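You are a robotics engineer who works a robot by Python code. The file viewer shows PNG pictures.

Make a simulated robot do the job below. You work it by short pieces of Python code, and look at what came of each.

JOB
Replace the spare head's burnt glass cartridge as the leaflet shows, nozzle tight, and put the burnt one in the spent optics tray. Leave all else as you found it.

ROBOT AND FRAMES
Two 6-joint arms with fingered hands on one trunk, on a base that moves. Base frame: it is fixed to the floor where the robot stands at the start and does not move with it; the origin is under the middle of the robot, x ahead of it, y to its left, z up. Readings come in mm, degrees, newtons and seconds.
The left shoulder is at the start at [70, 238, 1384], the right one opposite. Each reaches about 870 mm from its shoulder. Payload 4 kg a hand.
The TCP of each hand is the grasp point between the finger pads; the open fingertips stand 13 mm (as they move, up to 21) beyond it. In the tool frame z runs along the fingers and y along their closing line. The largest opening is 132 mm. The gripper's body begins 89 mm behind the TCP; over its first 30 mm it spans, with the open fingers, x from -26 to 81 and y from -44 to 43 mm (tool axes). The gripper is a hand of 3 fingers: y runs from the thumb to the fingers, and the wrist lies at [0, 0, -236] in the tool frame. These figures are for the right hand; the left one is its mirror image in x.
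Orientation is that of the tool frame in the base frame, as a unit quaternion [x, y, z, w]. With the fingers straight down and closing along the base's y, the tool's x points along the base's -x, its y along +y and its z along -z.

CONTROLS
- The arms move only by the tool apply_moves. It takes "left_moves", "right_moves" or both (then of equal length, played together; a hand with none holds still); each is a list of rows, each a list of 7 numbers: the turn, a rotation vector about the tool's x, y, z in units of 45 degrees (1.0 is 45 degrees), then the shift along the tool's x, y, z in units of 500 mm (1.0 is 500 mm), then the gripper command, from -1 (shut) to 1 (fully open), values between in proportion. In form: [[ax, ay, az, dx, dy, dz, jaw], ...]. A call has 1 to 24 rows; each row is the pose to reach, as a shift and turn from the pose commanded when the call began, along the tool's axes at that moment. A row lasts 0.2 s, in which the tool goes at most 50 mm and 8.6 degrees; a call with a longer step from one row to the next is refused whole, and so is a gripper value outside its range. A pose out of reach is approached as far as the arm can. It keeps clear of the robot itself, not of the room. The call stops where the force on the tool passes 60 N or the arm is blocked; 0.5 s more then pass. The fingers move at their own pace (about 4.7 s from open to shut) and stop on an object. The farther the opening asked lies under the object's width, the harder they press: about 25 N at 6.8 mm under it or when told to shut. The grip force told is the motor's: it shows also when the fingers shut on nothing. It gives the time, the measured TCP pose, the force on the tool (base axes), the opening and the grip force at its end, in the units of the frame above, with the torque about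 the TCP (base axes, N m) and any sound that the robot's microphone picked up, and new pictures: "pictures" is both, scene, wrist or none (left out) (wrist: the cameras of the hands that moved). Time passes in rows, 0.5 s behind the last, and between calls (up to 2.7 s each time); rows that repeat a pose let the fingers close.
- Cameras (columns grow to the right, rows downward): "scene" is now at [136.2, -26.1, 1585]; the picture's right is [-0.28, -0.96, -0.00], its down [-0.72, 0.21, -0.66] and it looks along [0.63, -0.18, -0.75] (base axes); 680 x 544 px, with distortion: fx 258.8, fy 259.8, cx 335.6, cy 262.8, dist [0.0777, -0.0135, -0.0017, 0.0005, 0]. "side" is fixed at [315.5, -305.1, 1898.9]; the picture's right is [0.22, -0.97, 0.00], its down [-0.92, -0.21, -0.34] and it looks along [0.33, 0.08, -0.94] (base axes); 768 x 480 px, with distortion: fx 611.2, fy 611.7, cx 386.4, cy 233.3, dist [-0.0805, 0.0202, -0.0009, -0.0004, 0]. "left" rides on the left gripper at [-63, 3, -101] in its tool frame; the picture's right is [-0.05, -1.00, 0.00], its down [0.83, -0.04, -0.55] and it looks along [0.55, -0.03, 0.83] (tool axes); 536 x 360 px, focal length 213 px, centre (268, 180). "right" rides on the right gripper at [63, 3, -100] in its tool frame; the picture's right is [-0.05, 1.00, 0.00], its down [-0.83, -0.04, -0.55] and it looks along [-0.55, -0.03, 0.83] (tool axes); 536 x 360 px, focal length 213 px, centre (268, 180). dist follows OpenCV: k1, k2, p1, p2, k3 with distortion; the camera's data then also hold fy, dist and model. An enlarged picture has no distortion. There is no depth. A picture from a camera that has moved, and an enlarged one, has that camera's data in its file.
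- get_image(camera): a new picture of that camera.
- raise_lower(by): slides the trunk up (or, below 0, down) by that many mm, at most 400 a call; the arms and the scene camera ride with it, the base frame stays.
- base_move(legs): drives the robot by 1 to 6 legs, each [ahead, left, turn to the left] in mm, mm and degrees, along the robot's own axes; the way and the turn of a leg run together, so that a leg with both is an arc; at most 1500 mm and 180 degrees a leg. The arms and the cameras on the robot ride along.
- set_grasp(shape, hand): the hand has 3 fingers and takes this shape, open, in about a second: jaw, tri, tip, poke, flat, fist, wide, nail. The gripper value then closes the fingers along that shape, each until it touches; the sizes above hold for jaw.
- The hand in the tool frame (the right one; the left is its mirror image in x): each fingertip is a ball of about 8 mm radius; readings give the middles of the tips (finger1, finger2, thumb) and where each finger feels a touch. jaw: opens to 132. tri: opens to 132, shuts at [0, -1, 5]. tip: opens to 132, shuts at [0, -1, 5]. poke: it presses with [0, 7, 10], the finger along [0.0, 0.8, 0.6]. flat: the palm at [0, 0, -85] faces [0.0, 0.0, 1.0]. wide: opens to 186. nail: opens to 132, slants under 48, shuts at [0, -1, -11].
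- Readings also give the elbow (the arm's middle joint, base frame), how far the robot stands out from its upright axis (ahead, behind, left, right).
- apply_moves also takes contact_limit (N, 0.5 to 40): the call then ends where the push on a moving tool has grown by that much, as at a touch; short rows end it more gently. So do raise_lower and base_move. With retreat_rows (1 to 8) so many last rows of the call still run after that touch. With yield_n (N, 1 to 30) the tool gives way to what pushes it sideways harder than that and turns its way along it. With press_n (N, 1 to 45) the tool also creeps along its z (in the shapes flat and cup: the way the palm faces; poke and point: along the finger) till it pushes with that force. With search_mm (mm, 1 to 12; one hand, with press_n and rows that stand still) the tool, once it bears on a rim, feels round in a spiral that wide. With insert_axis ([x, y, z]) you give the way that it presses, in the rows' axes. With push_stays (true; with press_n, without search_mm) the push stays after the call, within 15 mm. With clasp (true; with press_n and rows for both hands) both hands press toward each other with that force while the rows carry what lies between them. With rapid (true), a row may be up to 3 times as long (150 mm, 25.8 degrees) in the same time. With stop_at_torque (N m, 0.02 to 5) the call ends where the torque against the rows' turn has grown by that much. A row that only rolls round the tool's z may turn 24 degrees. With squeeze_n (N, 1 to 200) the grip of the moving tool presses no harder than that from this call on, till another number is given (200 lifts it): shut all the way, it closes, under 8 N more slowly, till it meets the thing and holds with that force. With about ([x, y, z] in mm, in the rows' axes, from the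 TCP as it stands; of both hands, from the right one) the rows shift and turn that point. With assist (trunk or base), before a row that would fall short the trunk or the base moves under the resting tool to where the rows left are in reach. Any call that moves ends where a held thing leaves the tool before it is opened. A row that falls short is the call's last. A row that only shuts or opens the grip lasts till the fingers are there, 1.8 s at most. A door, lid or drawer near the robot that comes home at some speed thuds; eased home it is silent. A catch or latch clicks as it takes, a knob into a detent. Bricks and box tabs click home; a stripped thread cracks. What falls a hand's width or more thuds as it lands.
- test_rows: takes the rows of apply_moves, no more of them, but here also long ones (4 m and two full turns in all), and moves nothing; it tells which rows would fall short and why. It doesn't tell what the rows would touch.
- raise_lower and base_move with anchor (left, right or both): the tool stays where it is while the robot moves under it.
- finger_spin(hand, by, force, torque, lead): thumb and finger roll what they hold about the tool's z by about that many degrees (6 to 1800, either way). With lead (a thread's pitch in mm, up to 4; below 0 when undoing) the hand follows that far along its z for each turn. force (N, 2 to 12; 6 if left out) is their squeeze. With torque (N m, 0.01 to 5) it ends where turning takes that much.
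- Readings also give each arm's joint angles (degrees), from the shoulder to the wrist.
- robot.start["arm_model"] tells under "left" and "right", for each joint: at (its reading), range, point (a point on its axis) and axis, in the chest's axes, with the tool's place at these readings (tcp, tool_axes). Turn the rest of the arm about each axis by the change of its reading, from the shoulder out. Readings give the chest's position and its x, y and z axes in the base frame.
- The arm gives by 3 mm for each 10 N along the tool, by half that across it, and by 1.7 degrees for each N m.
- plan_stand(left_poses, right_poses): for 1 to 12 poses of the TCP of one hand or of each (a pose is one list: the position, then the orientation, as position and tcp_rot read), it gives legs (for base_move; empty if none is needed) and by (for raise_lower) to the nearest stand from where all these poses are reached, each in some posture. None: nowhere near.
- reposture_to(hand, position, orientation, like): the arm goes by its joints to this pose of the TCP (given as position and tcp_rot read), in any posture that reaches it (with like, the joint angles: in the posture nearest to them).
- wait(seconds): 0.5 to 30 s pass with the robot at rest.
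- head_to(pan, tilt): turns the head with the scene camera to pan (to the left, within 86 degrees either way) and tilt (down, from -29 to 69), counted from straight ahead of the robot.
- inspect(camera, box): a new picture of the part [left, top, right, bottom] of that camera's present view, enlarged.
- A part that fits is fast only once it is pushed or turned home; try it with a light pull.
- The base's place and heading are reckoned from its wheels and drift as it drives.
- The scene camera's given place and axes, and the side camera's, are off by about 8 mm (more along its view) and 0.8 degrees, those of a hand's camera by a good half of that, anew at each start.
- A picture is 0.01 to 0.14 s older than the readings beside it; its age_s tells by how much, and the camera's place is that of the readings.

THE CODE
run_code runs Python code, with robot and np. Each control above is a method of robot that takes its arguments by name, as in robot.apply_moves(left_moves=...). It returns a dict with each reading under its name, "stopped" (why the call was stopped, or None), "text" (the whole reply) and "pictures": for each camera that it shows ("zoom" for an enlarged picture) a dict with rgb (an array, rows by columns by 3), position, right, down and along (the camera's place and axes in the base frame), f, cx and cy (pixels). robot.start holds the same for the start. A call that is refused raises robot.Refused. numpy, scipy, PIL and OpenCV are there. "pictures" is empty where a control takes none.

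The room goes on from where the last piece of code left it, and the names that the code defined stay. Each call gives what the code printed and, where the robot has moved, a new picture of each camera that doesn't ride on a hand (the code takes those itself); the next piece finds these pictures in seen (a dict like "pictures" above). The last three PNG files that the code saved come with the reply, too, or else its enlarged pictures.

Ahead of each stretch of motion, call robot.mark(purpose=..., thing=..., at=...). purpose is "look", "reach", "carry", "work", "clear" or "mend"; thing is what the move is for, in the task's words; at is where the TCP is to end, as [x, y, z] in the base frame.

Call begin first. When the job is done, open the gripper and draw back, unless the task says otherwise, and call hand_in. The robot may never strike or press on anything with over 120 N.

Request:
begin()

```text
The code runs in /workdir/runs/start0.
time_s: 0.0
left_position: [645.6, 36.6, 985.6]
left_tcp_rot: [0.0, 1.0, 0.001, -0.001]
left_contact_force: [-0.2, 0.2, 0.0]
left_moment: [0.04, 0.02, 0.03]
left_opening: 131.9
left_finger_force: 0.1
left_shape: jaw
left_fingertips: [[-11.7, 73.8, 4.9], [12.2, 74.0, 5.6], [0.5, -75.1, 4.8]]
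left_joint angles: [57.0, -19.4, 0.0, 33.3, -10.4, -91.7, 106.1]
left_elbow: [337.0, 128.5, 1244.3]
right_position: [407.6, -404.4, 1131.6]
right_tcp_rot: [0.0, 1.0, 0.0, 0.001]
right_contact_force: [-0.4, 0.1, -0.2]
right_moment: [-0.02, 0.0, -0.03]
right_opening: 132.1
right_finger_force: 0.1
right_shape: jaw
right_fingertips: [[12.3, 73.7, 4.4], [-11.8, 74.5, 4.9], [-0.2, -75.2, 4.4]]
right_joint angles: [-19.3, 120.7, 0.0, 119.2, 107.6, -58.3, -60.4]
right_elbow: [151.8, -512.5, 1527.1]
trunk travel left (down, up): [-829.0, 111.0]
robot x, y, heading: [-1.5, 0.2, 0.0]
stands out: [733.0, 235.0, 306.0, 594.0]
chest position: [3.6, -2.0, 1383.8]
chest axes: [[1.0, 0.0, -0.0029], [0.0, 1.0, 0.0014], [0.0029, -0.0014, 1.0]]
head pan, tilt: [-16.3, 48.7]
at 0 s; pictures: scene, side
```

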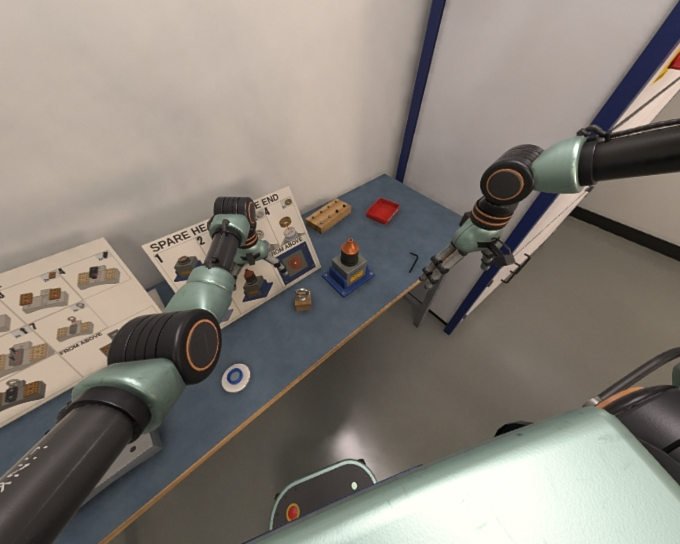

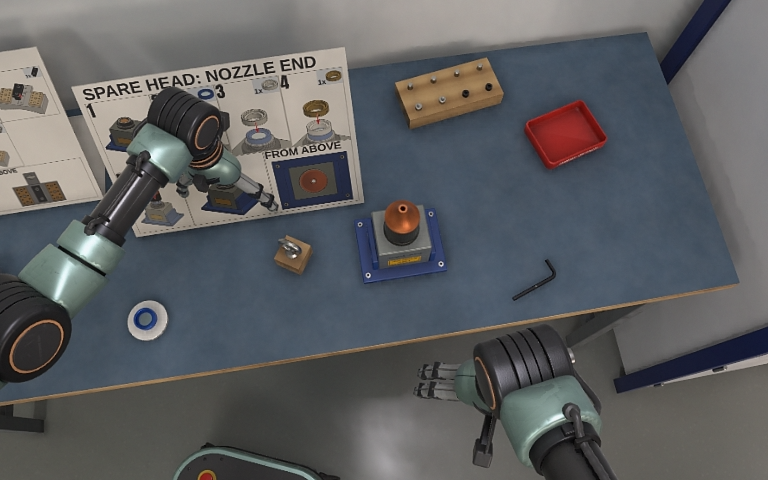

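```python
import PIL.Image as I
def save(r,name,key=None):
    p=r['pictures']; k=key or list(p)[0]
    I.fromarray(p[k]['rgb']).save(name); return p[k]
z=save(robot.inspect(camera='side',box=[60,40,380,240]),'a.png')
print(z['rgb'].shape, {k:v for k,v in z.items() if k!='rgb'})
z=save(robot.inspect(camera='scene',box=[135,180,335,340]),'b.png')
z=save(robot.get_image(camera='left'),'c.png')
print(robot.start.keys()); print(robot.start['arm_model'])
```

```text
(480, 768, 3) {'position': array([ 315.5, -305.1, 1898.9]), 'right': array([ 0.2245, -0.9745,  0.    ]), 'down': array([-0.9156, -0.2109, -0.3424]), 'along': array([ 0.3337,  0.0769, -0.9395]), 'f': 1424.9, 'cx': 782.9, 'cy': 463.2, 'age_s': 0.119}
dict_keys(['stopped', 'text', 'time_s', 'left_position', 'left_tcp_rot', 'left_contact_force', 'left_moment', 'left_opening', 'left_finger_force', 'left_shape', 'left_fingertips', 'left_joint angles', 'left_elbow', 'right_position', 'right_tcp_rot', 'right_contact_force', 'right_moment', 'right_opening', 'right_finger_force', 'right_shape', 'right_fingertips', 'right_joint angles', 'right_elbow', 'trunk travel left (down, up)', 'robot x, y, heading', 'stands out', 'chest position', 'chest axes', 'head pan, tilt', 'pictures', 'arm_model'])
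{'left': {'at': [57.02, -19.37, 0.0, 33.26, -10.41, -91.68, 106.14], 'range': [[-66.0, 170.0], [-23.0, 147.0], [0.0, 0.0], [2.0, 144.0], [-164.0, 164.0], [-115.0, 115.0], [-172.0, 172.0]], 'point': [[66.0, 169.9, 0.4], [66.0, 239.7, 0.3], [142.3, 207.7, -48.8], [336.4, 133.1, -138.3], [432.8, 99.6, -164.3], [638.7, 40.2, -157.0], [639.0, 40.1, -212.0]], 'axis': [[0.0, -1.0, 0.0014], [0.5419, 0.0012, 0.8404], [0.0, 0.0, 0.0], [-0.2788, -0.9431, 0.1811], [-0.9602, 0.2773, -0.0339], [-0.2775, -0.9607, 0.0005], [-0.0043, 0.0018, 1.0]], 'slides': [False, False, False, False, False, False, False], 'tcp': [639.8, 39.7, -393.4], 'tool_axes': [[-1.0, -0.0005, -0.0043], [-0.0005, 1.0, -0.0018], [0.0043, -0.0018, -1.0]]}, 'right': {'at': [-19.35, 120.7, 0.0, 119.21, 107.59, -58.3, -60.42], 'range': [[-66.0, 170.0], [-23.0, 147.0], [0.0, 0.0], [2.0, 144.0], [-164.0, 164.0], [-115.0, 115.0], [-172.0, 172.0]], 'point': [[66.0, -165.9, 0.9], [66.0, -235.7, 1.0], [82.2, -318.3, 47.5], [148.1, -511.1, 146.1], [241.2, -491.2, 101.2], [400.5, -401.4, -11.0], [400.8, -401.5, -66.0]], 'axis': [[0.0, -1.0, 0.0014], [-0.9445, 0.0005, 0.3286], [0.0, 0.0, 0.0], [0.2825, 0.5118, 0.8113], [0.7425, 0.4188, -0.5227], [0.4936, -0.8697, 0.0043], [0.005, -0.0021, -1.0]], 'slides': [False, False, False, False, False, False, False], 'tcp': [401.7, -401.9, -247.3], 'tool_axes': [[-1.0, 0.0, -0.005], [0.0, 1.0, -0.0021], [0.005, -0.0021, -1.0]]}}
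at 0 s; pictures: a.png, b.png, c.png
```

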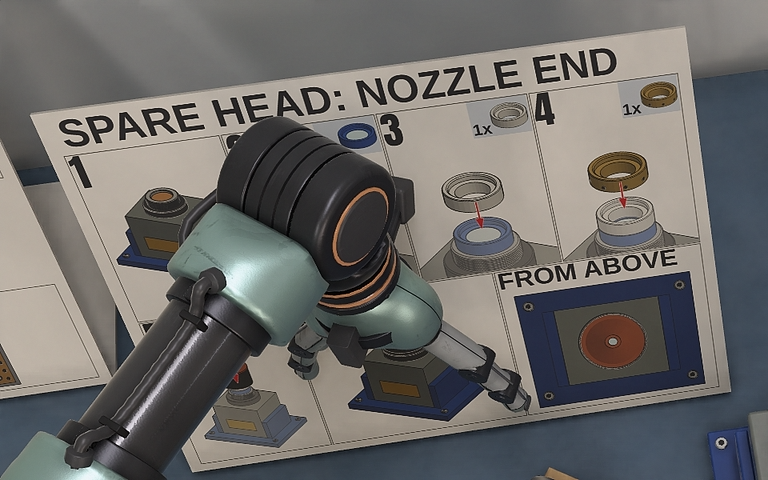

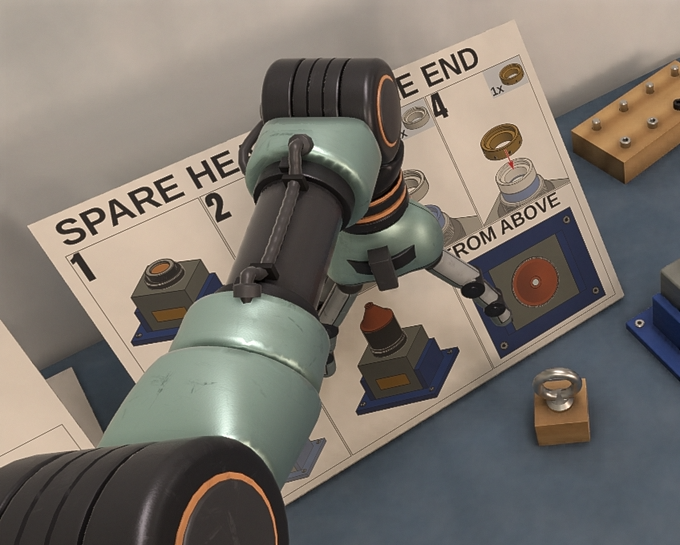

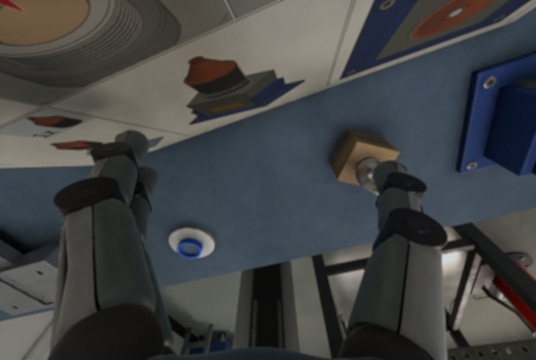

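```python
z1=save(robot.inspect(camera='side',box=[338,190,466,290]),'a.png')
z2=save(robot.inspect(camera='side',box=[100,290,196,350]),'b.png')
z3=save(robot.inspect(camera='scene',box=[305,230,395,302]),'c.png')
```

```text
at 0 s; pictures: a.png, b.png, c.png
```

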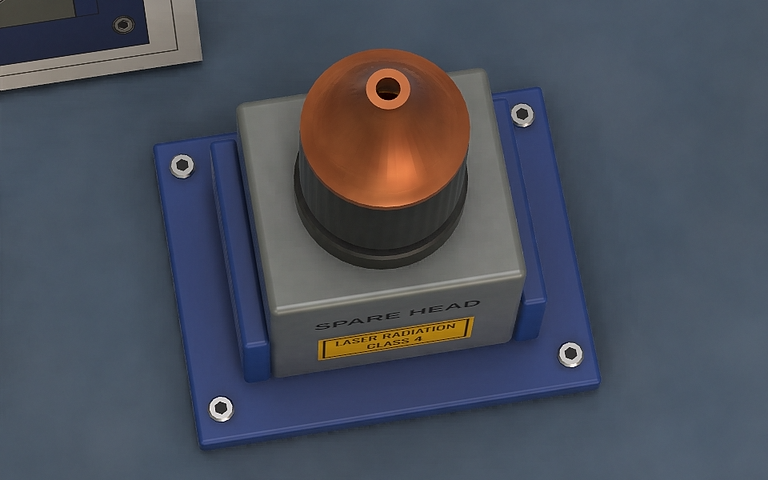

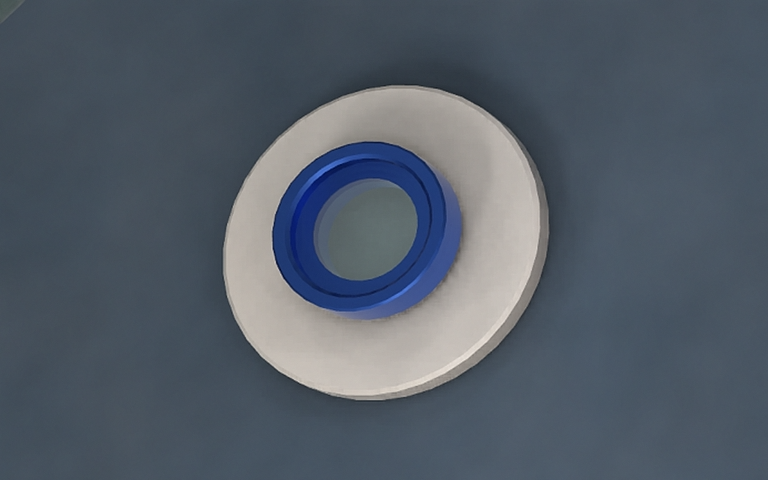

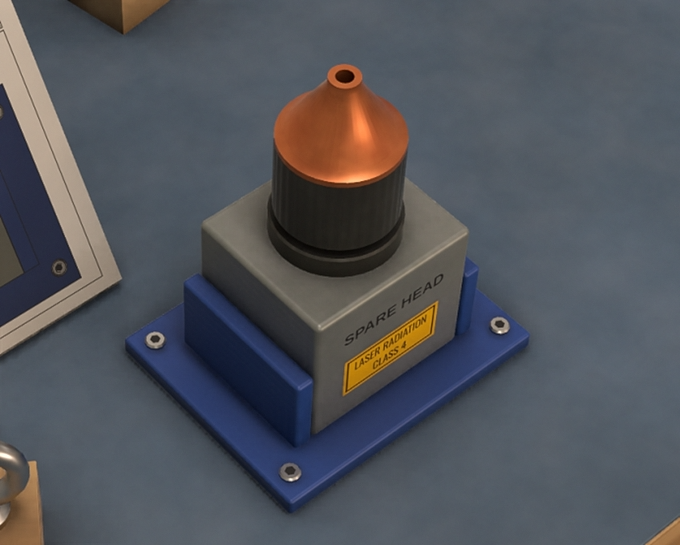

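```python
z=save(robot.inspect(camera='side',box=[210,65,360,165]),'a.png')
z=save(robot.inspect(camera='side',box=[125,165,255,240]),'b.png')
z=save(robot.inspect(camera='side',box=[380,40,640,200]),'c.png')
```

```text
at 0 s; pictures: a.png, b.png, c.png
```

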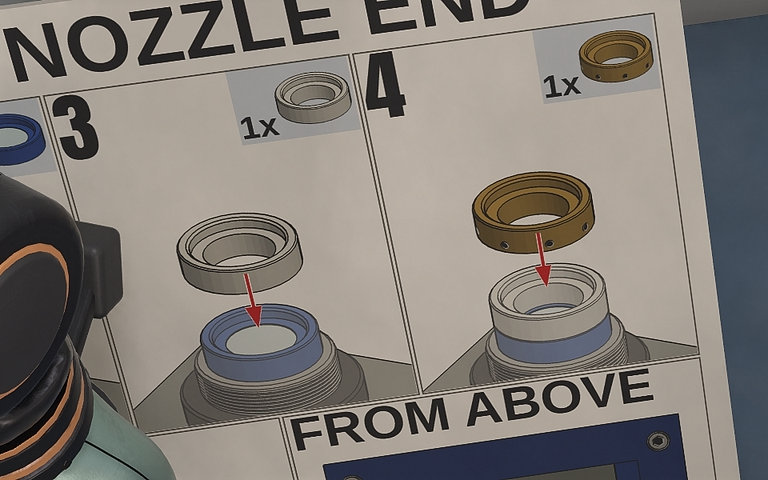

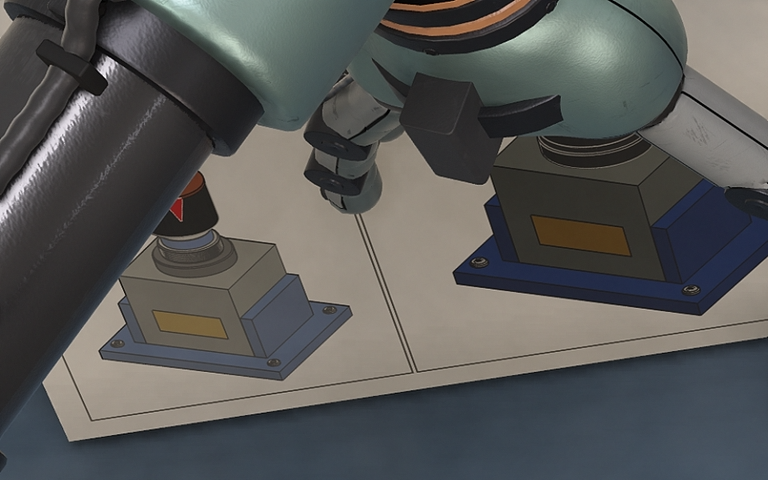

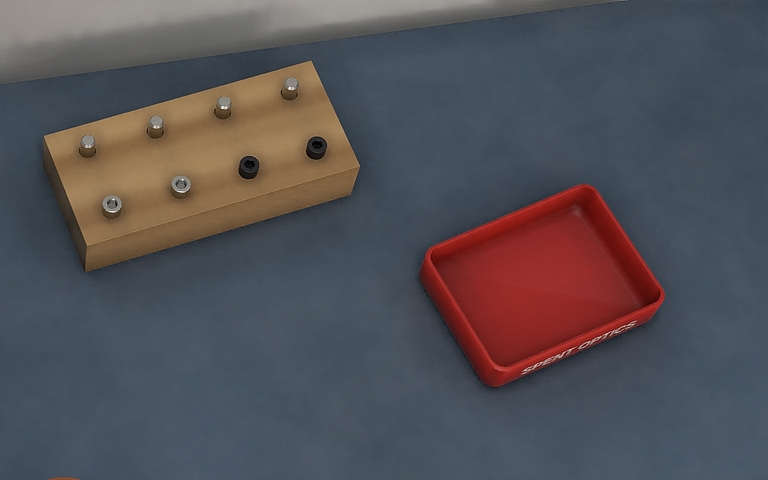

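```python
import cv2
from scipy.spatial.transform import Rotation as Rot
np.set_printoptions(precision=2,suppress=True,linewidth=150)
def ray(p,u,v):
    if 'dist' in p and p['dist'] is not None:
        K=np.array([[p['f'],0,p['cx']],[0,p.get('fy',p['f']),p['cy']],[0,0,1.]])
        x,y=cv2.undistortPoints(np.array([[[u,v]]],float),K,np.array(p['dist'],float))[0,0]
    else:
        x=(u-p['cx'])/p['f']; y=(v-p['cy'])/p['f']
    d=np.array(p['along'])+x*np.array(p['right'])+y*np.array(p['down'])
    return np.array(p['position'],float),d/np.linalg.norm(d)
def tri(*rs):
    A=np.zeros((3,3));b=np.zeros(3)
    for o,d in rs:
        M=np.eye(3)-np.outer(d,d);A+=M;b+=M@o
    x=np.linalg.solve(A,b)
    return x,[round(float(np.linalg.norm(np.cross(x-o,d))),1) for o,d in rs]
def onz(p,u,v,z):
    o,d=ray(p,u,v); return o+d*(z-o[2])/d[2]
def proj(p,X):
    X=np.atleast_2d(X)-np.array(p['position'])
    x=X@np.array(p['right']);y=X@np.array(p['down']);z=X@np.array(p['along'])
    if 'dist' in p and p['dist'] is not None:
        K=np.array([[p['f'],0,p['cx']],[0,p.get('fy',p['f']),p['cy']],[0,0,1.]])
        return cv2.projectPoints(np.c_[x,y,z],np.zeros(3),np.zeros(3),K,np.array(p['dist'],float))[0][:,0]
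    return np.c_[p['cx']+p['f']*x/z,p['cy']+p['f']*y/z]
for n,a,b in [('bl',(182,165),(155,340)),('fl',(221,408),(290,471)),('fr',(570,354),(499,325)),('tip',(388,88),(344,76)),('boxfl',(273,310),(319,329)),('boxfr',(523,274),(467,230)),('platefl',(201,444),(293,506))]:
    print(n,*tri(ray(z1,*a),ray(z3,*b)))
print({k:v for k,v in robot.start['pictures']['side'].items() if k!='rgb'})
z4=save(robot.inspect(camera='scene',box=[206,353,266,401]),'a.png')
z5=save(robot.inspect(camera='scene',box=[350,185,420,241]),'b.png')
z6=save(robot.get_image(camera='right'),'c.png')
```

```text
bl [ 700.91 -160.53  847.27] [8.8, 8.8]
fl [ 609.26 -198.85  849.71] [8.3, 8.3]
fr [ 659.79 -320.64  851.03] [9.6, 9.6]
tip [ 680.74 -241.61 1018.13] [9.2, 9.2]
boxfl [ 627.03 -215.53  925.16] [8.1, 8.1]
boxfr [ 660.42 -297.2   926.37] [9.5, 9.5]
platefl [ 594.95 -195.06  844.34] [7.5, 7.5]
{'position': array([ 315.5, -305.1, 1898.9]), 'right': array([ 0.22, -0.97,  0.  ]), 'down': array([-0.92, -0.21, -0.34]), 'along': array([ 0.33,  0.08, -0.94]), 'f': 611.2, 'cx': 386.4, 'cy': 233.3, 'fy': 611.7, 'dist': array([-0.08,  0.02, -0.  , -0.  ,  0.  ]), 'model': 'radial', 'age_s': 0.119}
at 0 s; pictures: a.png, b.png, c.png
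```

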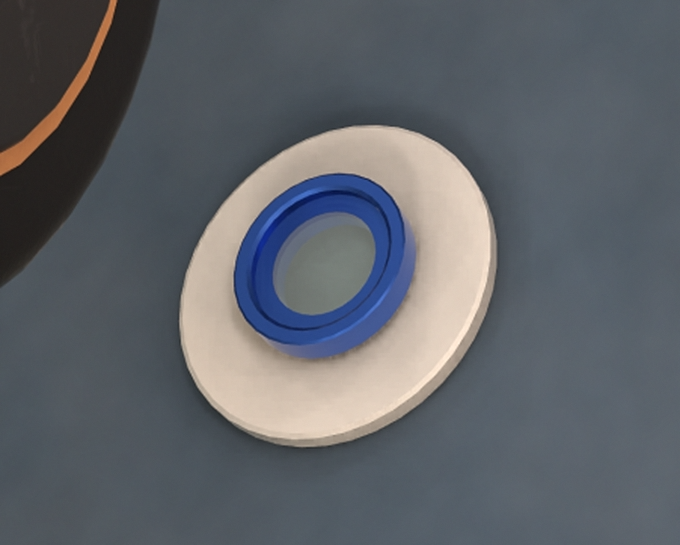

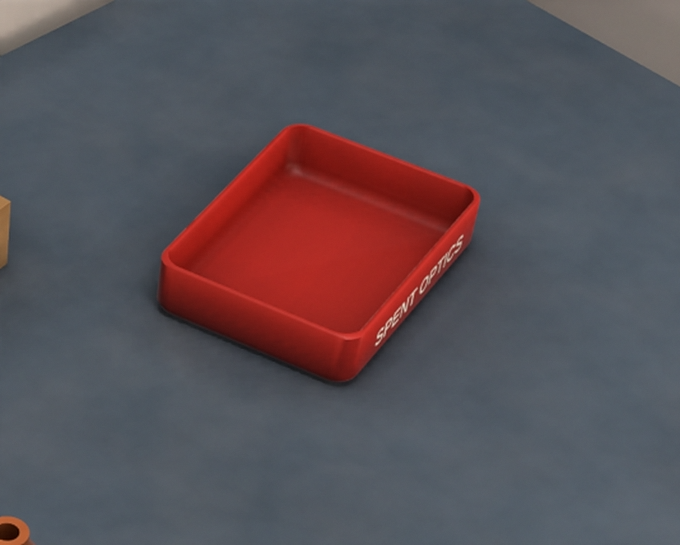

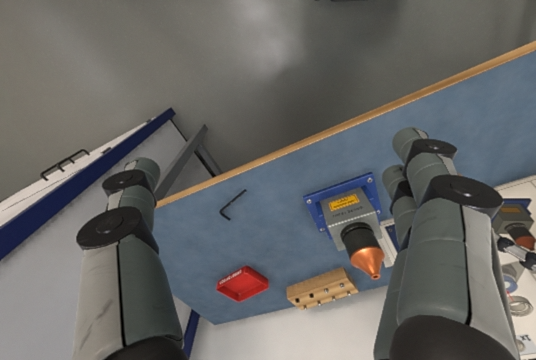

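```python
r1=save(robot.inspect(camera='right',box=[265,165,443,285]),'a.png')
l1=save(robot.inspect(camera='left',box=[326,45,536,186]),'b.png')
l2=save(robot.inspect(camera='left',box=[146,213,236,273]),'c.png')
print({k:v for k,v in r1.items() if k!='rgb'})
```

```text
{'position': array([ 346. , -401.8, 1233.8]), 'right': array([0.05, 1.  , 0.  ]), 'down': array([ 0.83, -0.04,  0.55]), 'along': array([ 0.55, -0.03, -0.83]), 'f': 640.3, 'cx': 10.0, 'cy': 45.0, 'age_s': 0.111}
at 0 s; pictures: a.png, b.png, c.png
```

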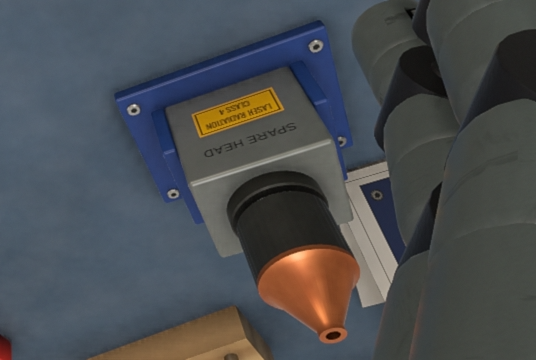

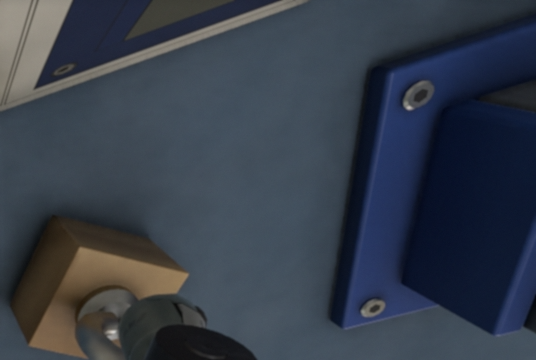

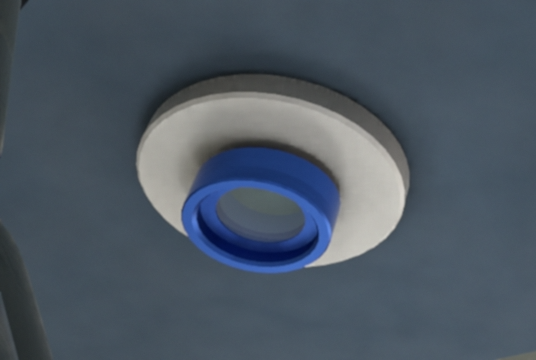

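```python
def mosaic(ps,name,cols=2):
    h=max(p['rgb'].shape[0] for p in ps); w=max(p['rgb'].shape[1] for p in ps)
    rows=(len(ps)+cols-1)//cols
    M=np.zeros((rows*h,cols*w,3),np.uint8)
    for i,p in enumerate(ps):
        a=p['rgb'];M[(i//cols)*h:(i//cols)*h+a.shape[0],(i%cols)*w:(i%cols)*w+a.shape[1]]=a
    I.fromarray(M).save(name)
def zoom(cam,box,name=None):
    p=robot.inspect(camera=cam,box=[int(round(b)) for b in box])['pictures']['zoom']; p['cam']=cam
    if name: I.fromarray(p['rgb']).save(name)
    return p
def img(cam,name=None):
    p=robot.get_image(camera=cam)['pictures'][cam]; p['cam']=cam
    if name: I.fromarray(p['rgb']).save(name)
    return p
for p,c in [(z1,'side'),(z2,'side'),(z3,'scene'),(z4,'scene'),(z5,'scene'),(r1,'right'),(l1,'left'),(l2,'left')]: p['cam']=c
r2=zoom('right',[205,180,375,320],'a.png')
s2=zoom('scene',[300,185,440,297],'b.png')
d2=zoom('side',[380,40,640,310],'c.png')
```

```text
at 0 s; pictures: a.png, b.png, c.png
```

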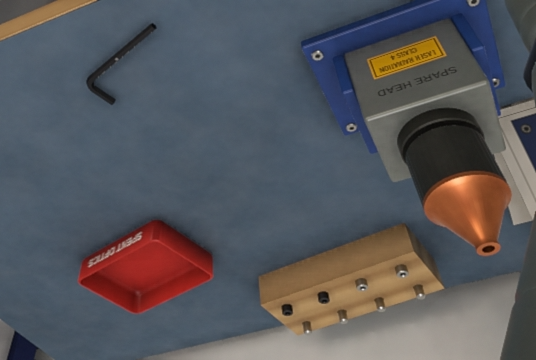

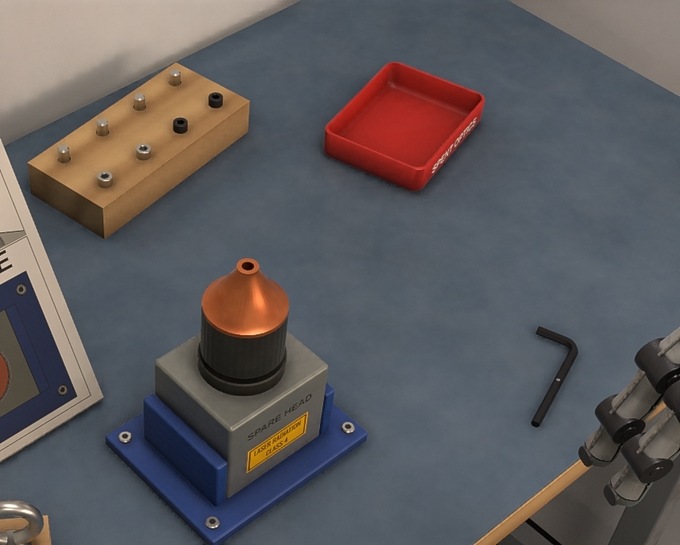

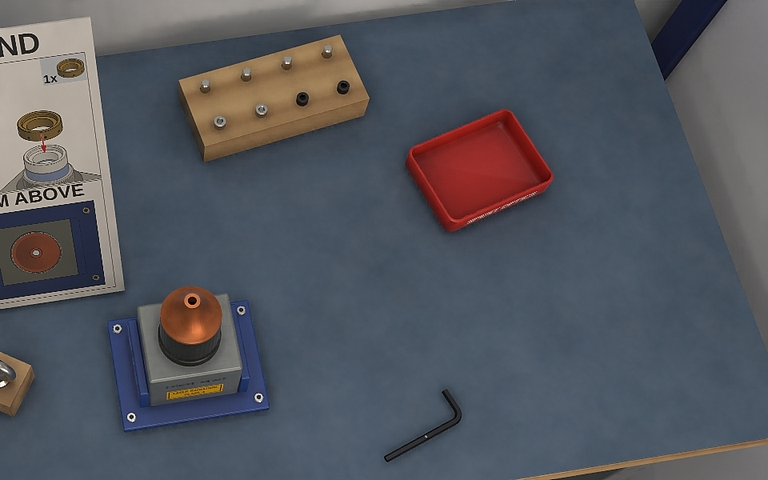

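```python
s3=zoom('scene',[405,245,475,301],'a.png')
d3=zoom('side',[400,345,496,405],'b.png')
d4=zoom('side',[240,180,336,280],'c.png')
S=robot.start
def tips(r,h):
    R=Rot.from_quat(r[h+'_tcp_rot']);return np.array(r[h+'_position'])+R.apply(np.array(r[h+'_fingertips']))
print(tips(S,'right'),proj(s3,tips(S,'right')),proj(d3,tips(S,'right')))
print(tips(S,'left'),proj(d4,tips(S,'left')))
```

```text
[[ 395.31 -330.7  1127.18]
 [ 419.41 -329.9  1126.72]
 [ 407.81 -479.6  1127.2 ]] [[322.3  393.86]
 [262.94 313.47]
 [856.03 208.73]] [[ 170.65  377.92]
 [ 196.83  224.31]
 [1127.61  518.98]]
[[657.29 110.41 980.82]
 [633.39 110.61 980.17]
 [645.09 -38.49 980.65]] [[ -94.82    5.53]
 [-118.04   68.11]
 [ 309.4   127.12]]
at 0 s; pictures: a.png, b.png, c.png
```

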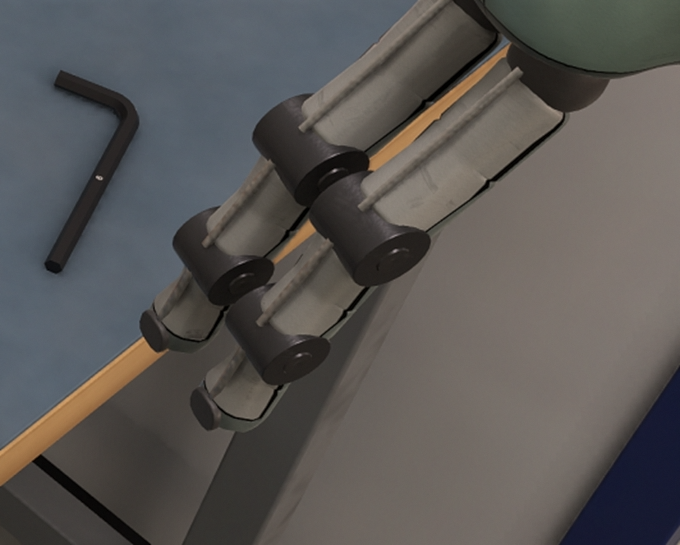

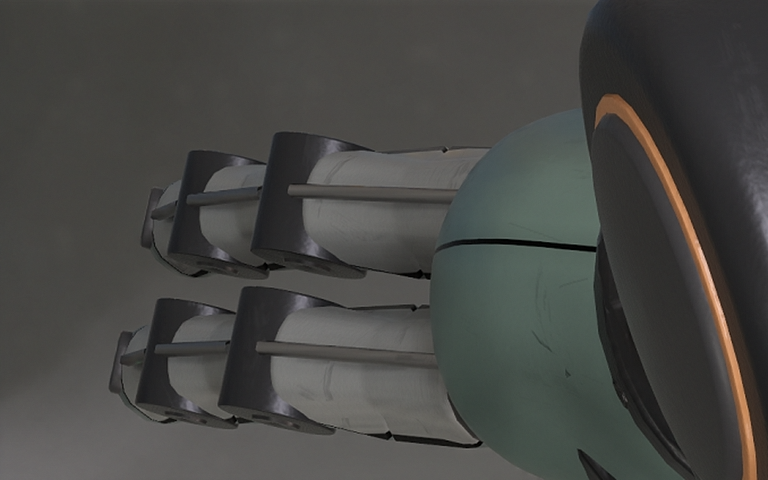

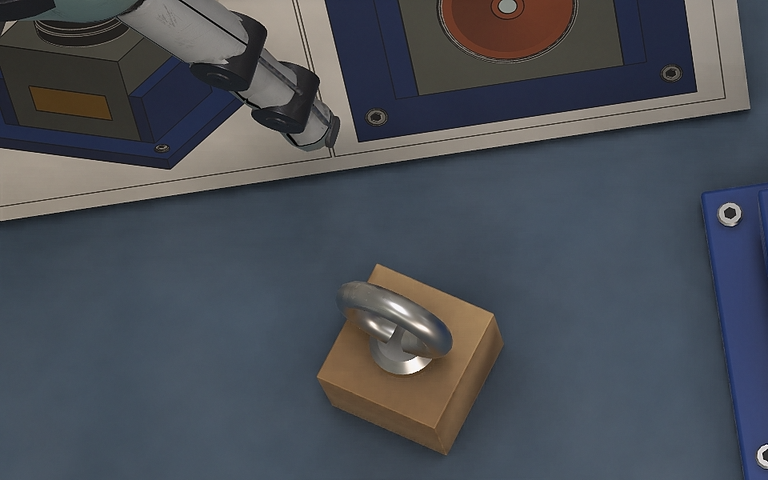

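```python
from scipy.optimize import least_squares
CAMS=['scene','side','left','right']
ERR={c:np.zeros(6) for c in CAMS}
def axes(p):
    A=np.array([p['right'],p['down'],p['along']],float).T
    U,_,Vt=np.linalg.svd(A);return U@Vt
def corr(p,e=None):
    e=ERR[p['cam']] if e is None else e
    A=axes(p);q={k:v for k,v in p.items()}
    q['position']=np.array(p['position'])+A@e[:3]
    B=A@Rot.from_rotvec(np.radians(e[3:])).as_matrix()
    q['right'],q['down'],q['along']=B.T
    return q
OBS=[];KNOWN={}
def ob(p,sig=1.5,**k):
    for n,uv in k.items(): OBS.append((p,n,np.array(uv,float),sig))
ob(z1,bl=(182,165),br=(522,114),fr=(570,354),fl=(221,408),tip=(388,88))
ob(z3,bl=(155,340),fl=(290,471),fr=(499,325),tip=(344,76))
ob(r1,1,fr=(133,109),fl=(316,46),br=(173,194),tip=(333.5,335.5))
ob(l1,1,bl=(419.5,95),fl=(373,307.5))
ob(l2,2,new=(257,226));ob(z2,2,new=(360,226));ob(z4,2,new=(319,259))
ob(r2,1,k1=(155,26),k2=(113,102),b1=(402.5,272),b2=(362.5,286),b3=(323.5,299),b4=(287,312))
ob(s2,1.5,k1=(535,424),k2=(538,330),b1=(104.5,177),b2=(143,149.5),b3=(180,123),b4=(215.5,98))
ob(d2,1,k1=(386,459),k2=(445,391),b1=(219.5,121),b2=(261,109),b3=(302.5,98),b4=(344,86))
ob(d4,2,e1=(377,264),e2=(494,313),e3=(434,427),e4=(318,378),lf=(376,117))
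ob(l1,2,e1=(80,247),e2=(189,274),e4=(29,346),lf=(65,70))
T=tips(S,'right');TL=tips(S,'left')
KNOWN['rf1']=(T[0],1.);KNOWN['rf2']=(T[1],1.);KNOWN['lt']=(TL[2],1.)
ob(s3,7,rf1=(240,395),rf2=(184,318));ob(d3,10,rf1=(165,378),rf2=(195,230));ob(d4,4,lt=(308,126))
PTS={}
def bundle(verbose=True):
    names=sorted({o[1] for o in OBS})
    x0=[ERR[c] for c in CAMS]
    for n in names:
        if n in PTS: x0.append(PTS[n])
        elif n in KNOWN: x0.append(KNOWN[n][0])
        else: x0.append(tri(*[ray(corr(o[0]),*o[2]) for o in OBS if o[1]==n])[0])
    x0=np.concatenate(x0)
    sg={'scene':[5,5,8,.5,.5,.5],'side':[5,5,8,.5,.5,.5],'left':[2.7,2.7,4,.28,.28,.28],'right':[2.7,2.7,4,.28,.28,.28]}
    def f(x):
        E={c:x[6*i:6*i+6] for i,c in enumerate(CAMS)};P={n:x[24+3*i:27+3*i] for i,n in enumerate(names)}
        r=[];cache={}
        for p,n,uv,s in OBS:
            if id(p) not in cache: cache[id(p)]=corr(p,E[p['cam']])
            r.append((proj(cache[id(p)],P[n])[0]-uv)/s)
        for c in CAMS: r.append(E[c]/np.array(sg[c]))
        for n,(X,s) in KNOWN.items():
            if n in P: r.append((P[n]-X)/s)
        return np.concatenate(r)
    s=least_squares(f,x0,loss='soft_l1',f_scale=2)
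    C=np.linalg.inv(s.jac.T@s.jac);sd=np.sqrt(np.diag(C))
    for i,c in enumerate(CAMS):
        ERR[c]=s.x[6*i:6*i+6]
        if verbose: print(c,ERR[c],sd[6*i:6*i+6])
    for i,n in enumerate(names):
        PTS[n]=s.x[24+3*i:27+3*i]
        if verbose: print(n,PTS[n],sd[24+3*i:27+3*i])
    r=s.fun[:2*len(OBS)].reshape(-1,2)
    print('rms',np.sqrt((r**2).mean()),[(OBS[i][0]['cam'],OBS[i][1],r[i]) for i in range(len(OBS)) if np.abs(r[i]).max()>2])
bundle()
```

```text
scene [ 8.   -3.76 -0.84 -0.09  0.88  0.61] [3.46 2.41 2.82 0.2  0.25 0.19]
side [-3.13  0.21 -0.59  0.04  0.2  -0.29] [3.04 3.45 3.64 0.21 0.19 0.18]
left [ 0.31 -0.13 -2.78 -0.08  0.03  0.02] [1.75 2.16 1.74 0.26 0.21 0.23]
right [-0.94 -0.51  1.56 -0.04  0.03 -0.13] [1.73 1.53 2.19 0.2  0.2  0.19]
b1 [ 934.55 -224.56  899.47] [3.69 1.78 3.96]
b2 [ 959.4  -265.32  899.92] [3.93 1.83 4.06]
b3 [ 983.82 -306.66  900.17] [4.18 1.91 4.17]
b4 [1008.87 -347.77  900.68] [4.46 2.03 4.3 ]
bl [ 686.54 -171.53  871.9 ] [1.7  1.29 2.77]
br [ 736.26 -291.55  871.56] [2.39 1.43 3.64]
e1 [629.66 -53.57 893.73] [1.57 1.44 2.85]
e2 [ 620.91 -100.18  894.07] [1.54 1.35 2.81]
e3 [ 403.97 -229.47 1553.27] [23526662.68 19088200.17 90910845.44]
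e4 [582.81 -45.02 893.32] [1.49 1.45 2.87]
fl [ 597.96 -208.    871.42] [1.47 1.19 2.78]
fr [ 647.77 -328.13  870.62] [1.9  1.36 3.2 ]
k1 [ 616.1  -464.15  862.81] [2.42 1.96 4.04]
k2 [ 700.53 -511.83  862.81] [2.96 2.26 4.24]
lf [689.08 -34.38 884.42] [1.73 1.52 3.04]
lt [645.03 -38.37 980.66] [0.92 0.92 0.99]
new [432.45 145.34 878.24] [1.55 2.09 3.13]
rf1 [ 395.45 -330.49 1127.15] [0.86 0.87 0.96]
rf2 [ 419.24 -329.92 1126.62] [0.86 0.86 0.96]
tip [ 666.91 -249.64 1037.67] [1.63 1.06 2.33]
rms 0.23292828174161978 []
at 0 s; pictures: none, as the robot has not moved
```

```python
OBS[:]=[o for o in OBS if o[1]!='e3'];PTS.pop('e3')
def circ(c,r,z,n=90):
    t=np.linspace(0,2*np.pi,n,endpoint=False);return np.c_[c[0]+r*np.cos(t),c[1]+r*np.sin(t),np.full(n,z)]
def overlay(p,curves,name=None,col=(0,255,0)):
    a=p['rgb'].copy();q=corr(p)
    for c in curves:
        for u,v in proj(q,c):
            if abs(u)<5000 and abs(v)<5000: cv2.circle(a,(int(round(u)),int(round(v))),1 if len(c)<10 else 0,col,-1)
    if name: I.fromarray(a).save(name)
    return {'rgb':a}
def fitcirc(obs,x0,free=(0,1,2,3)):
    # x = cx, cy, r, z
    x0=np.array(x0,float);free=list(free)
    rs=[ray(corr(p),*uv) for p,uvs in obs for uv in uvs]
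    def f(v):
        x=x0.copy();x[free]=v
        return [np.linalg.norm((o+d*(x[3]-o[2])/d[2])[:2]-x[:2])-x[2] for o,d in rs]
    s=least_squares(f,x0[free]);x0[free]=s.x;return x0,np.round(s.fun,2)
H=np.array([667.0,-249.7])
print('cone base',fitcirc([(z3,[(274,135),(409,135),(340,183),(300,173),(385,170)]),(z1,[(300,128),(470,128),(385,49),(385,207)])],[*H,22,1005],(2,3)))
print('cap bottom',fitcirc([(z3,[(335,251),(290,236),(385,233),(273,205)]),(z1,[(382,249),(320,222),(445,218)])],[*H,22,970],(2,3)))
print('collar bottom',fitcirc([(z3,[(335,276),(290,262),(385,257),(268,230)]),(z1,[(382,268),(320,245),(445,241)])],[*H,22,950],(2,3)))
print('box',tri(ray(corr(z1),273,310),ray(corr(z3),319,329)))
print('new top',fitcirc([(z2,[(273,235),(372,142),(447,215),(350,311)]),(z4,[(234,277),(335,173),(405,238),(305,345)]),(l2,[(181,214),(250,180),(332,236),(265,273)])],[432,145,18,878]))
print('new bottom',fitcirc([(z2,[(462,228),(370,320),(430,293)]),(z4,[(416,255),(320,358),(385,327)]),(l2,[(255,146),(220,152),(320,166)])],[432,145,18,866]))
print('pad top',fitcirc([(z2,[(224,260),(400,86),(540,220),(370,398)]),(z4,[(180,320),(365,126),(490,245),(305,440)]),(l2,[(137,165),(245,92),(405,195)])],[432,145,35,866]))
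print('pad bottom',fitcirc([(z2,[(549,225),(500,350)]),(z4,[(497,255),(320,447),(450,378)]),(l2,[(250,73),(180,88),(370,112)])],[432,145,35,860]))
for a,b in [((325,127),(409,152)),((392,63),(507,110)),((484,96),(552,175)),((424,170),(453,222))]:
    print('tray',tri(ray(corr(s2),*a),ray(corr(d2),*b)))
sd=img('side')
for uv in [(0,405),(738,284),(646,33),(364,203),(135,237),(350,68)]: print(uv,onz(corr(sd),*uv,860))
```

```text
cone base (array([ 667.  , -249.7 ,   27.93, 1004.07]), array([-0.17,  0.44,  0.11,  0.54, -0.92, -0.16,  0.18, -0.19,  0.17]))
cap bottom (array([ 667.  , -249.7 ,   27.26,  960.97]), array([ 0.01,  0.44, -0.81,  0.06,  0.25,  0.16, -0.1 ]))
collar bottom (array([ 667.  , -249.7 ,   29.61,  947.77]), array([ 0.33,  0.22, -1.21, -0.12,  0.21,  0.25,  0.32]))
box (array([ 615.09, -224.27,  945.81]), [0.4, 0.4])
new top (array([432.45, 145.06,  18.88, 878.84]), array([ 0.1 , -0.04,  0.02, -0.06, -0.05,  0.13,  0.05,  0.11,  0.14, -0.26,  0.12, -0.25]))
new bottom (array([432.38, 145.17,  18.58, 867.86]), array([-0.1 ,  0.07, -0.32,  0.12, -0.14,  0.26, -0.17,  0.13,  0.14]))
pad top (array([432.31, 145.2 ,  34.95, 864.93]), array([-0.03,  0.09, -0.21,  0.4 , -0.2 ,  0.19, -0.18, -0.09, -0.02,  0.08, -0.03]))
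pad bottom (array([432.35, 145.45,  35.28, 858.71]), array([-0.38,  0.73, -0.12, -0.54,  0.22, -0.  ,  0.36, -0.27]))
tray (array([ 948.85, -429.57,  893.71]), [1.2, 1.2])
tray (array([1029.93, -528.68,  886.  ]), [0.1, 0.1])
tray (array([ 957.86, -585.96,  887.96]), [1.5, 1.5])
tray (array([ 877.15, -489.64,  889.22]), [1.2, 1.2])
(0, 405) [233.61 344.87 860.  ]
(738, 284) [ 736.04 -862.36  860.  ]
(646, 33) [1249.73 -652.48  860.  ]
(364, 203) [ 733.57 -166.93  860.  ]
(135, 237) [572.55 224.38 860.  ]
(350, 68) [1014.12  -68.16  860.  ]
at 0 s; pictures: none, as the robot has not moved
```

```python
def Rdown(yaw): return Rot.from_euler('z',yaw,degrees=True)*Rot.from_quat([0,1,0,0])
def pose(p,yaw): return [float(x) for x in p]+[float(x) for x in Rdown(yaw).as_quat()]
r=robot.plan_stand(left_poses=[pose([432,145,878],0),pose([667,-250,980],0),pose([667,-250,1050],0)],right_poses=[pose([667,-250,985],0),pose([667,-250,1090],0),pose([955,-510,875],0),pose([955,-510,940],0)])
print(r['text'] if isinstance(r,dict) else r)
sc=img('scene')
print('leaflet top right',tri(ray(corr(sd),345,47),ray(corr(sc),288,186)))
print('leaflet top left',tri(ray(corr(sd),72,86),ray(corr(sc),142,246)))
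print('door foot',tri(ray(corr(sd),617,392),ray(corr(sc),447,334)),onz(corr(sd),617,392,0),onz(corr(sd),768,357,0))
print('base stop button',tri(ray(corr(sd),206,477),ray(corr(sc),293,512)))
a=zoom('scene',[380,0,680,380],'a.png')
b=zoom('scene',[200,380,420,544],'b.png')
c=zoom('left',[130,220,536,360],'c.png')
```

```text
legs: None
by: None
leaflet top right (array([ 875.49, -108.78, 1119.65]), [0.7, 0.7])
leaflet top left (array([ 714.35,  278.59, 1119.72]), [0.9, 0.9])
door foot (array([ 651.23, -957.12,    8.  ]), [4.3, 4.3]) [ 649.03 -962.32    0.  ] [  862.24 -1434.53     0.  ]
base stop button (array([152.4 , 118.28, 263.37]), [3.2, 3.2])
at 0 s; pictures: scene, side, a.png, b.png, c.png
```

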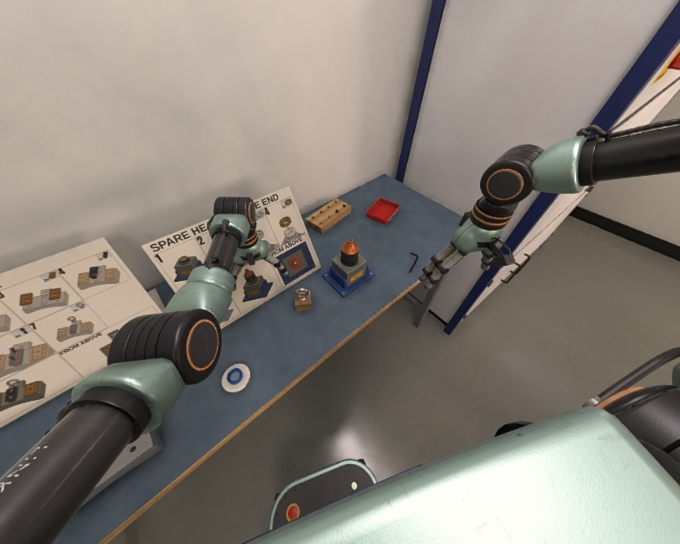

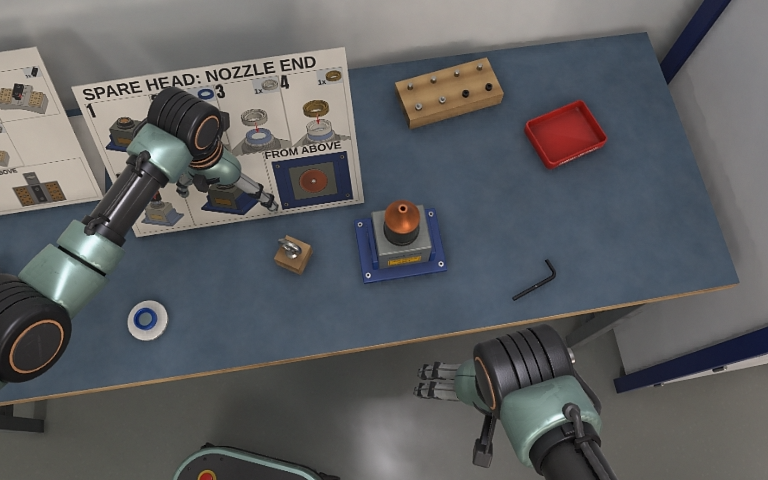

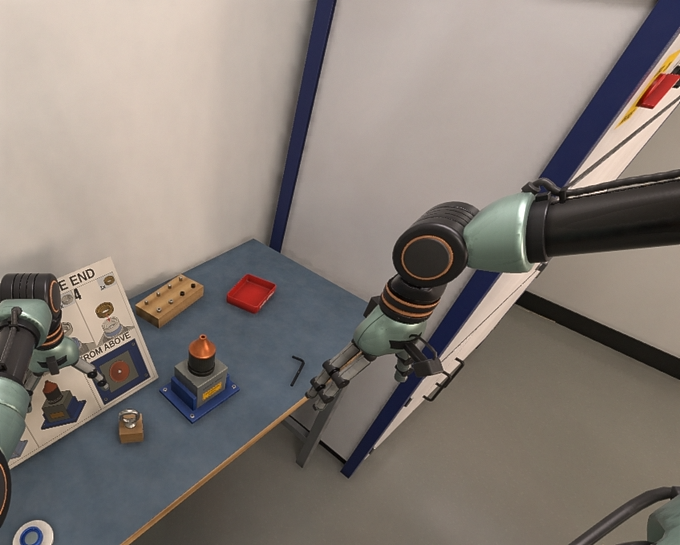

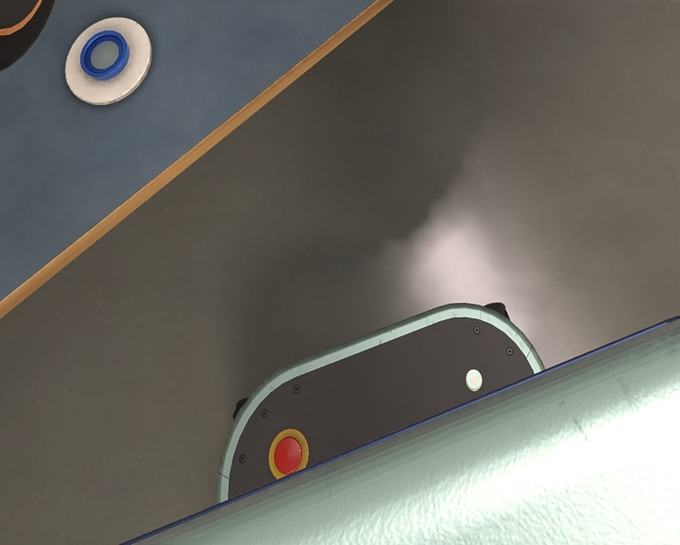

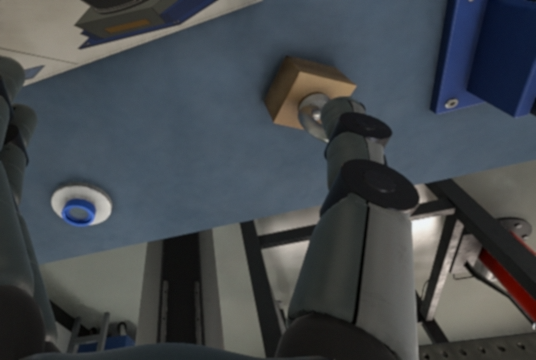

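```python
AM=S['arm_model']
def fk(h,q,allp=False):
    m=AM[h];R=np.eye(3);t=np.zeros(3);pts=[]
    for i in range(7):
        p=np.array(m['point'][i]);a=np.array(m['axis'][i]);pts.append(R@p+t)
        if i==2: continue
        Ri=Rot.from_rotvec(a/np.linalg.norm(a)*np.radians(q[i]-m['at'][i])).as_matrix()
        t=R@(p-Ri@p)+t;R=R@Ri
    P=R@np.array(m['tcp'])+t;A=R@np.array(m['tool_axes']).T
    return (P,A,pts) if allp else (P,A)
JI=[0,1,3,4,5,6]
def chest(r): return np.array(r['chest position']),np.array(r['chest axes']).T
def ik(h,P,Rw,ch,q0,free7=False):
    c,C=ch;Pt=C.T@(np.array(P)-c);Rt=C.T@Rw.as_matrix()
    rg=np.array(AM[h]['range'])[JI].copy()
    if free7: rg[-1]=[-720,720]
    def f(v):
        q=np.zeros(7);q[JI]=v;p,A=fk(h,q)
        return np.r_[p-Pt,np.degrees(Rot.from_matrix(A@Rt.T).as_rotvec())*5]
    s=least_squares(f,np.clip(np.array(q0,float)[JI],rg[:,0]+.1,rg[:,1]-.1),bounds=(rg[:,0],rg[:,1]),max_nfev=60)
    q=np.zeros(7);q[JI]=s.x
    return q,np.linalg.norm(s.fun),c+C@fk(h,q,True)[2][3]
for h in ['left','right']:
    c,C=chest(S);print(c+C@fk(h,S[h+'_joint angles'])[0],S[h+'_position'])
def stand(x,y,hd,dz):
    C=Rot.from_euler('z',hd,degrees=True).as_matrix();return np.array([x,y,1379+dz])+C@np.array([5,-2,0]),C
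def ev(x,y,hd,dz):
    ch=stand(x,y,hd,dz);print('stand',x,y,hd,dz,'u',.923*x+.384*y,'v',-.384*x+.923*y)
    for h,n,P in [('left','new',[432,145,878]),('left','head',[667,-250,980]),('left','headhi',[667,-250,1050]),('right','head',[667,-250,985]),('right','headhi',[667,-250,1070]),('right','tray',[950,-508,877]),('right','park',[720,-400,885]),('right','new',[432,145,878])]:
        q,e,el=ik(h,P,Rdown(hd),ch,S[h+'_joint angles'],True);print('  ',h,n,q.round(),round(e,1),el.round())
ev(0,0,0,0);ev(247,-385,22,0);ev(200,-250,10,0);ev(220,-250,15,-80)
```

```text
[642.12  37.86 988.67] [645.6, 36.6, 985.6]
[ 404.83 -403.58 1135.08] [407.6, -404.4, 1131.6]
stand 0 0 0 0 u 0.0 v 0.0
   left new [   3.  -18.    0.   99.  -18. -102.   87.] 0.0 [ 117.  138. 1077.]
   left head [ 69. -23.   0.   6.  13. -66. 107.] 187.9 [ 358.  112. 1303.]
   left headhi [ 76. -23.   0.   6.  15. -73. 109.] 186.4 [ 365.  112. 1337.]
   right head [ -53.  147.    0.  100.  164.  -13. -104.] 196.5 [ 303. -412. 1519.]
   right headhi [ -45.  147.    0.  100.  164.  -22. -102.] 181.7 [ 281. -412. 1551.]
   right tray [-66. 147.   0.  66.   3.  21.  54.] 359.5 [ 329. -412. 1463.]
   right park [ -66.  147.    0.   82.  164.  -16. -107.] 196.9 [ 329. -412. 1463.]
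   right new [-64. 147.   0. 137. 129.  27. -72.] 394.0 [ 325. -412. 1473.]
stand 247 -385 22 0 u 80.14100000000002 v -450.20300000000003
   left new [-11.  42.   0. 104.  41. -89.  99.] 0.0 [ 129.   56. 1140.]
   left head [  23.  -23.    0.   84.   -9. -115.   97.] 114.5 [ 404. -201. 1120.]
   left headhi [  27.  -23.    0.   85.   -7. -115.   98.] 135.7 [ 420. -194. 1131.]
   right head [-49. 147.   0. 136. 152.   9. -89.] 233.6 [ 672. -658. 1536.]
   right headhi [-34. 147.   0. 140.  49.  -2.  21.] 221.7 [ 630. -674. 1586.]
   right tray [ -66.  147.    0.   89.  164.  -15. -106.] 130.2 [ 706. -644. 1463.]
   right park [-66. 147.   0. 119. -18.  -8.  78.] 140.9 [ 706. -644. 1464.]
   right new [-66. 147.   0. 144. 117.  34. -65.] 612.9 [ 706. -644. 1463.]
stand 200 -250 10 0 u 88.60000000000002 v -307.55
   left new [-25.  37.   0. 121.  33. -91. 108.] 0.0 [ 117.  173. 1135.]
   left head [  34.  -23.    0.   64.   -4. -108.  104.] 134.6 [ 438.  -94. 1152.]
   left headhi [  41.  -23.    0.   64.   -1. -115.  106.] 147.3 [ 464.  -90. 1177.]
   right head [-49. 147.   0. 131. 161.   5. -97.] 204.4 [ 559. -605. 1536.]
   right headhi [-35. 147.   0. 135. 126.  -5. -57.] 192.6 [ 516. -613. 1585.]
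   right tray [ -66.  147.    0.   84.  164.  -15. -107.] 186.7 [ 595. -599. 1463.]
   right park [-66. 147.   0. 110.  80.   2. -21.] 131.6 [ 595. -599. 1463.]
   right new [-66. 147.   0. 144. 118.  30. -64.] 538.7 [ 595. -599. 1463.]
stand 220 -250 15 -80 u 107.06 v -315.23
   left new [ -20.   43.    0.  132.   41. -103.  118.] 0.0 [ 123.  196. 1067.]
   left head [  43.  -23.    0.   60.    4. -115.  109.] 183.1 [ 477.  -65. 1106.]
   left headhi [  84.  -23.    0.    2.   16. -103.  115.] 193.1 [ 546.  -46. 1302.]
   right head [-35. 147.   0. 137. 105.  -8. -36.] 158.3 [ 567. -583. 1504.]
   right headhi [-20. 147.   0. 138. 139. -19. -64.] 153.9 [ 510. -599. 1543.]
   right tray [ -66.  147.    0.   76.  164.  -28. -108.] 95.1 [ 644. -563. 1383.]
   right park [-55. 147.   0. 117. 104. -10. -43.] 69.4 [ 624. -568. 1431.]
   right new [-66. 147.   0. 144. 115.  31. -62.] 504.8 [ 644. -563. 1383.]
at 0 s; pictures: none, as the robot has not moved
```

```python
for h in ['left','right']:
    P,A,pts=fk(h,np.zeros(7),True);print(h,P,A.T.round(2).tolist(),np.array(pts).round())
```

```text
left [  68.58  238.41 -872.11] [[0.0, 1.0, -0.0], [1.0, -0.0, 0.0], [0.0, -0.0, -1.0]] [[  66.  170.    0.]
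 [  66.  240.    0.]
 [  66.  240.  -96.]
 [  97.  239. -320.]
 [  67.  239. -421.]
 [  68.  239. -636.]
 [  68.  239. -691.]]
right [  68.63 -237.12 -871.31] [[0.0, 1.0, -0.0], [1.0, 0.0, 0.0], [0.0, -0.0, -1.0]] [[  66. -166.    1.]
 [  66. -236.    1.]
 [  66. -236.  -95.]
 [  97. -236. -319.]
 [  67. -236. -420.]
 [  68. -237. -635.]
 [  68. -237. -690.]]
at 0 s; pictures: none, as the robot has not moved
```

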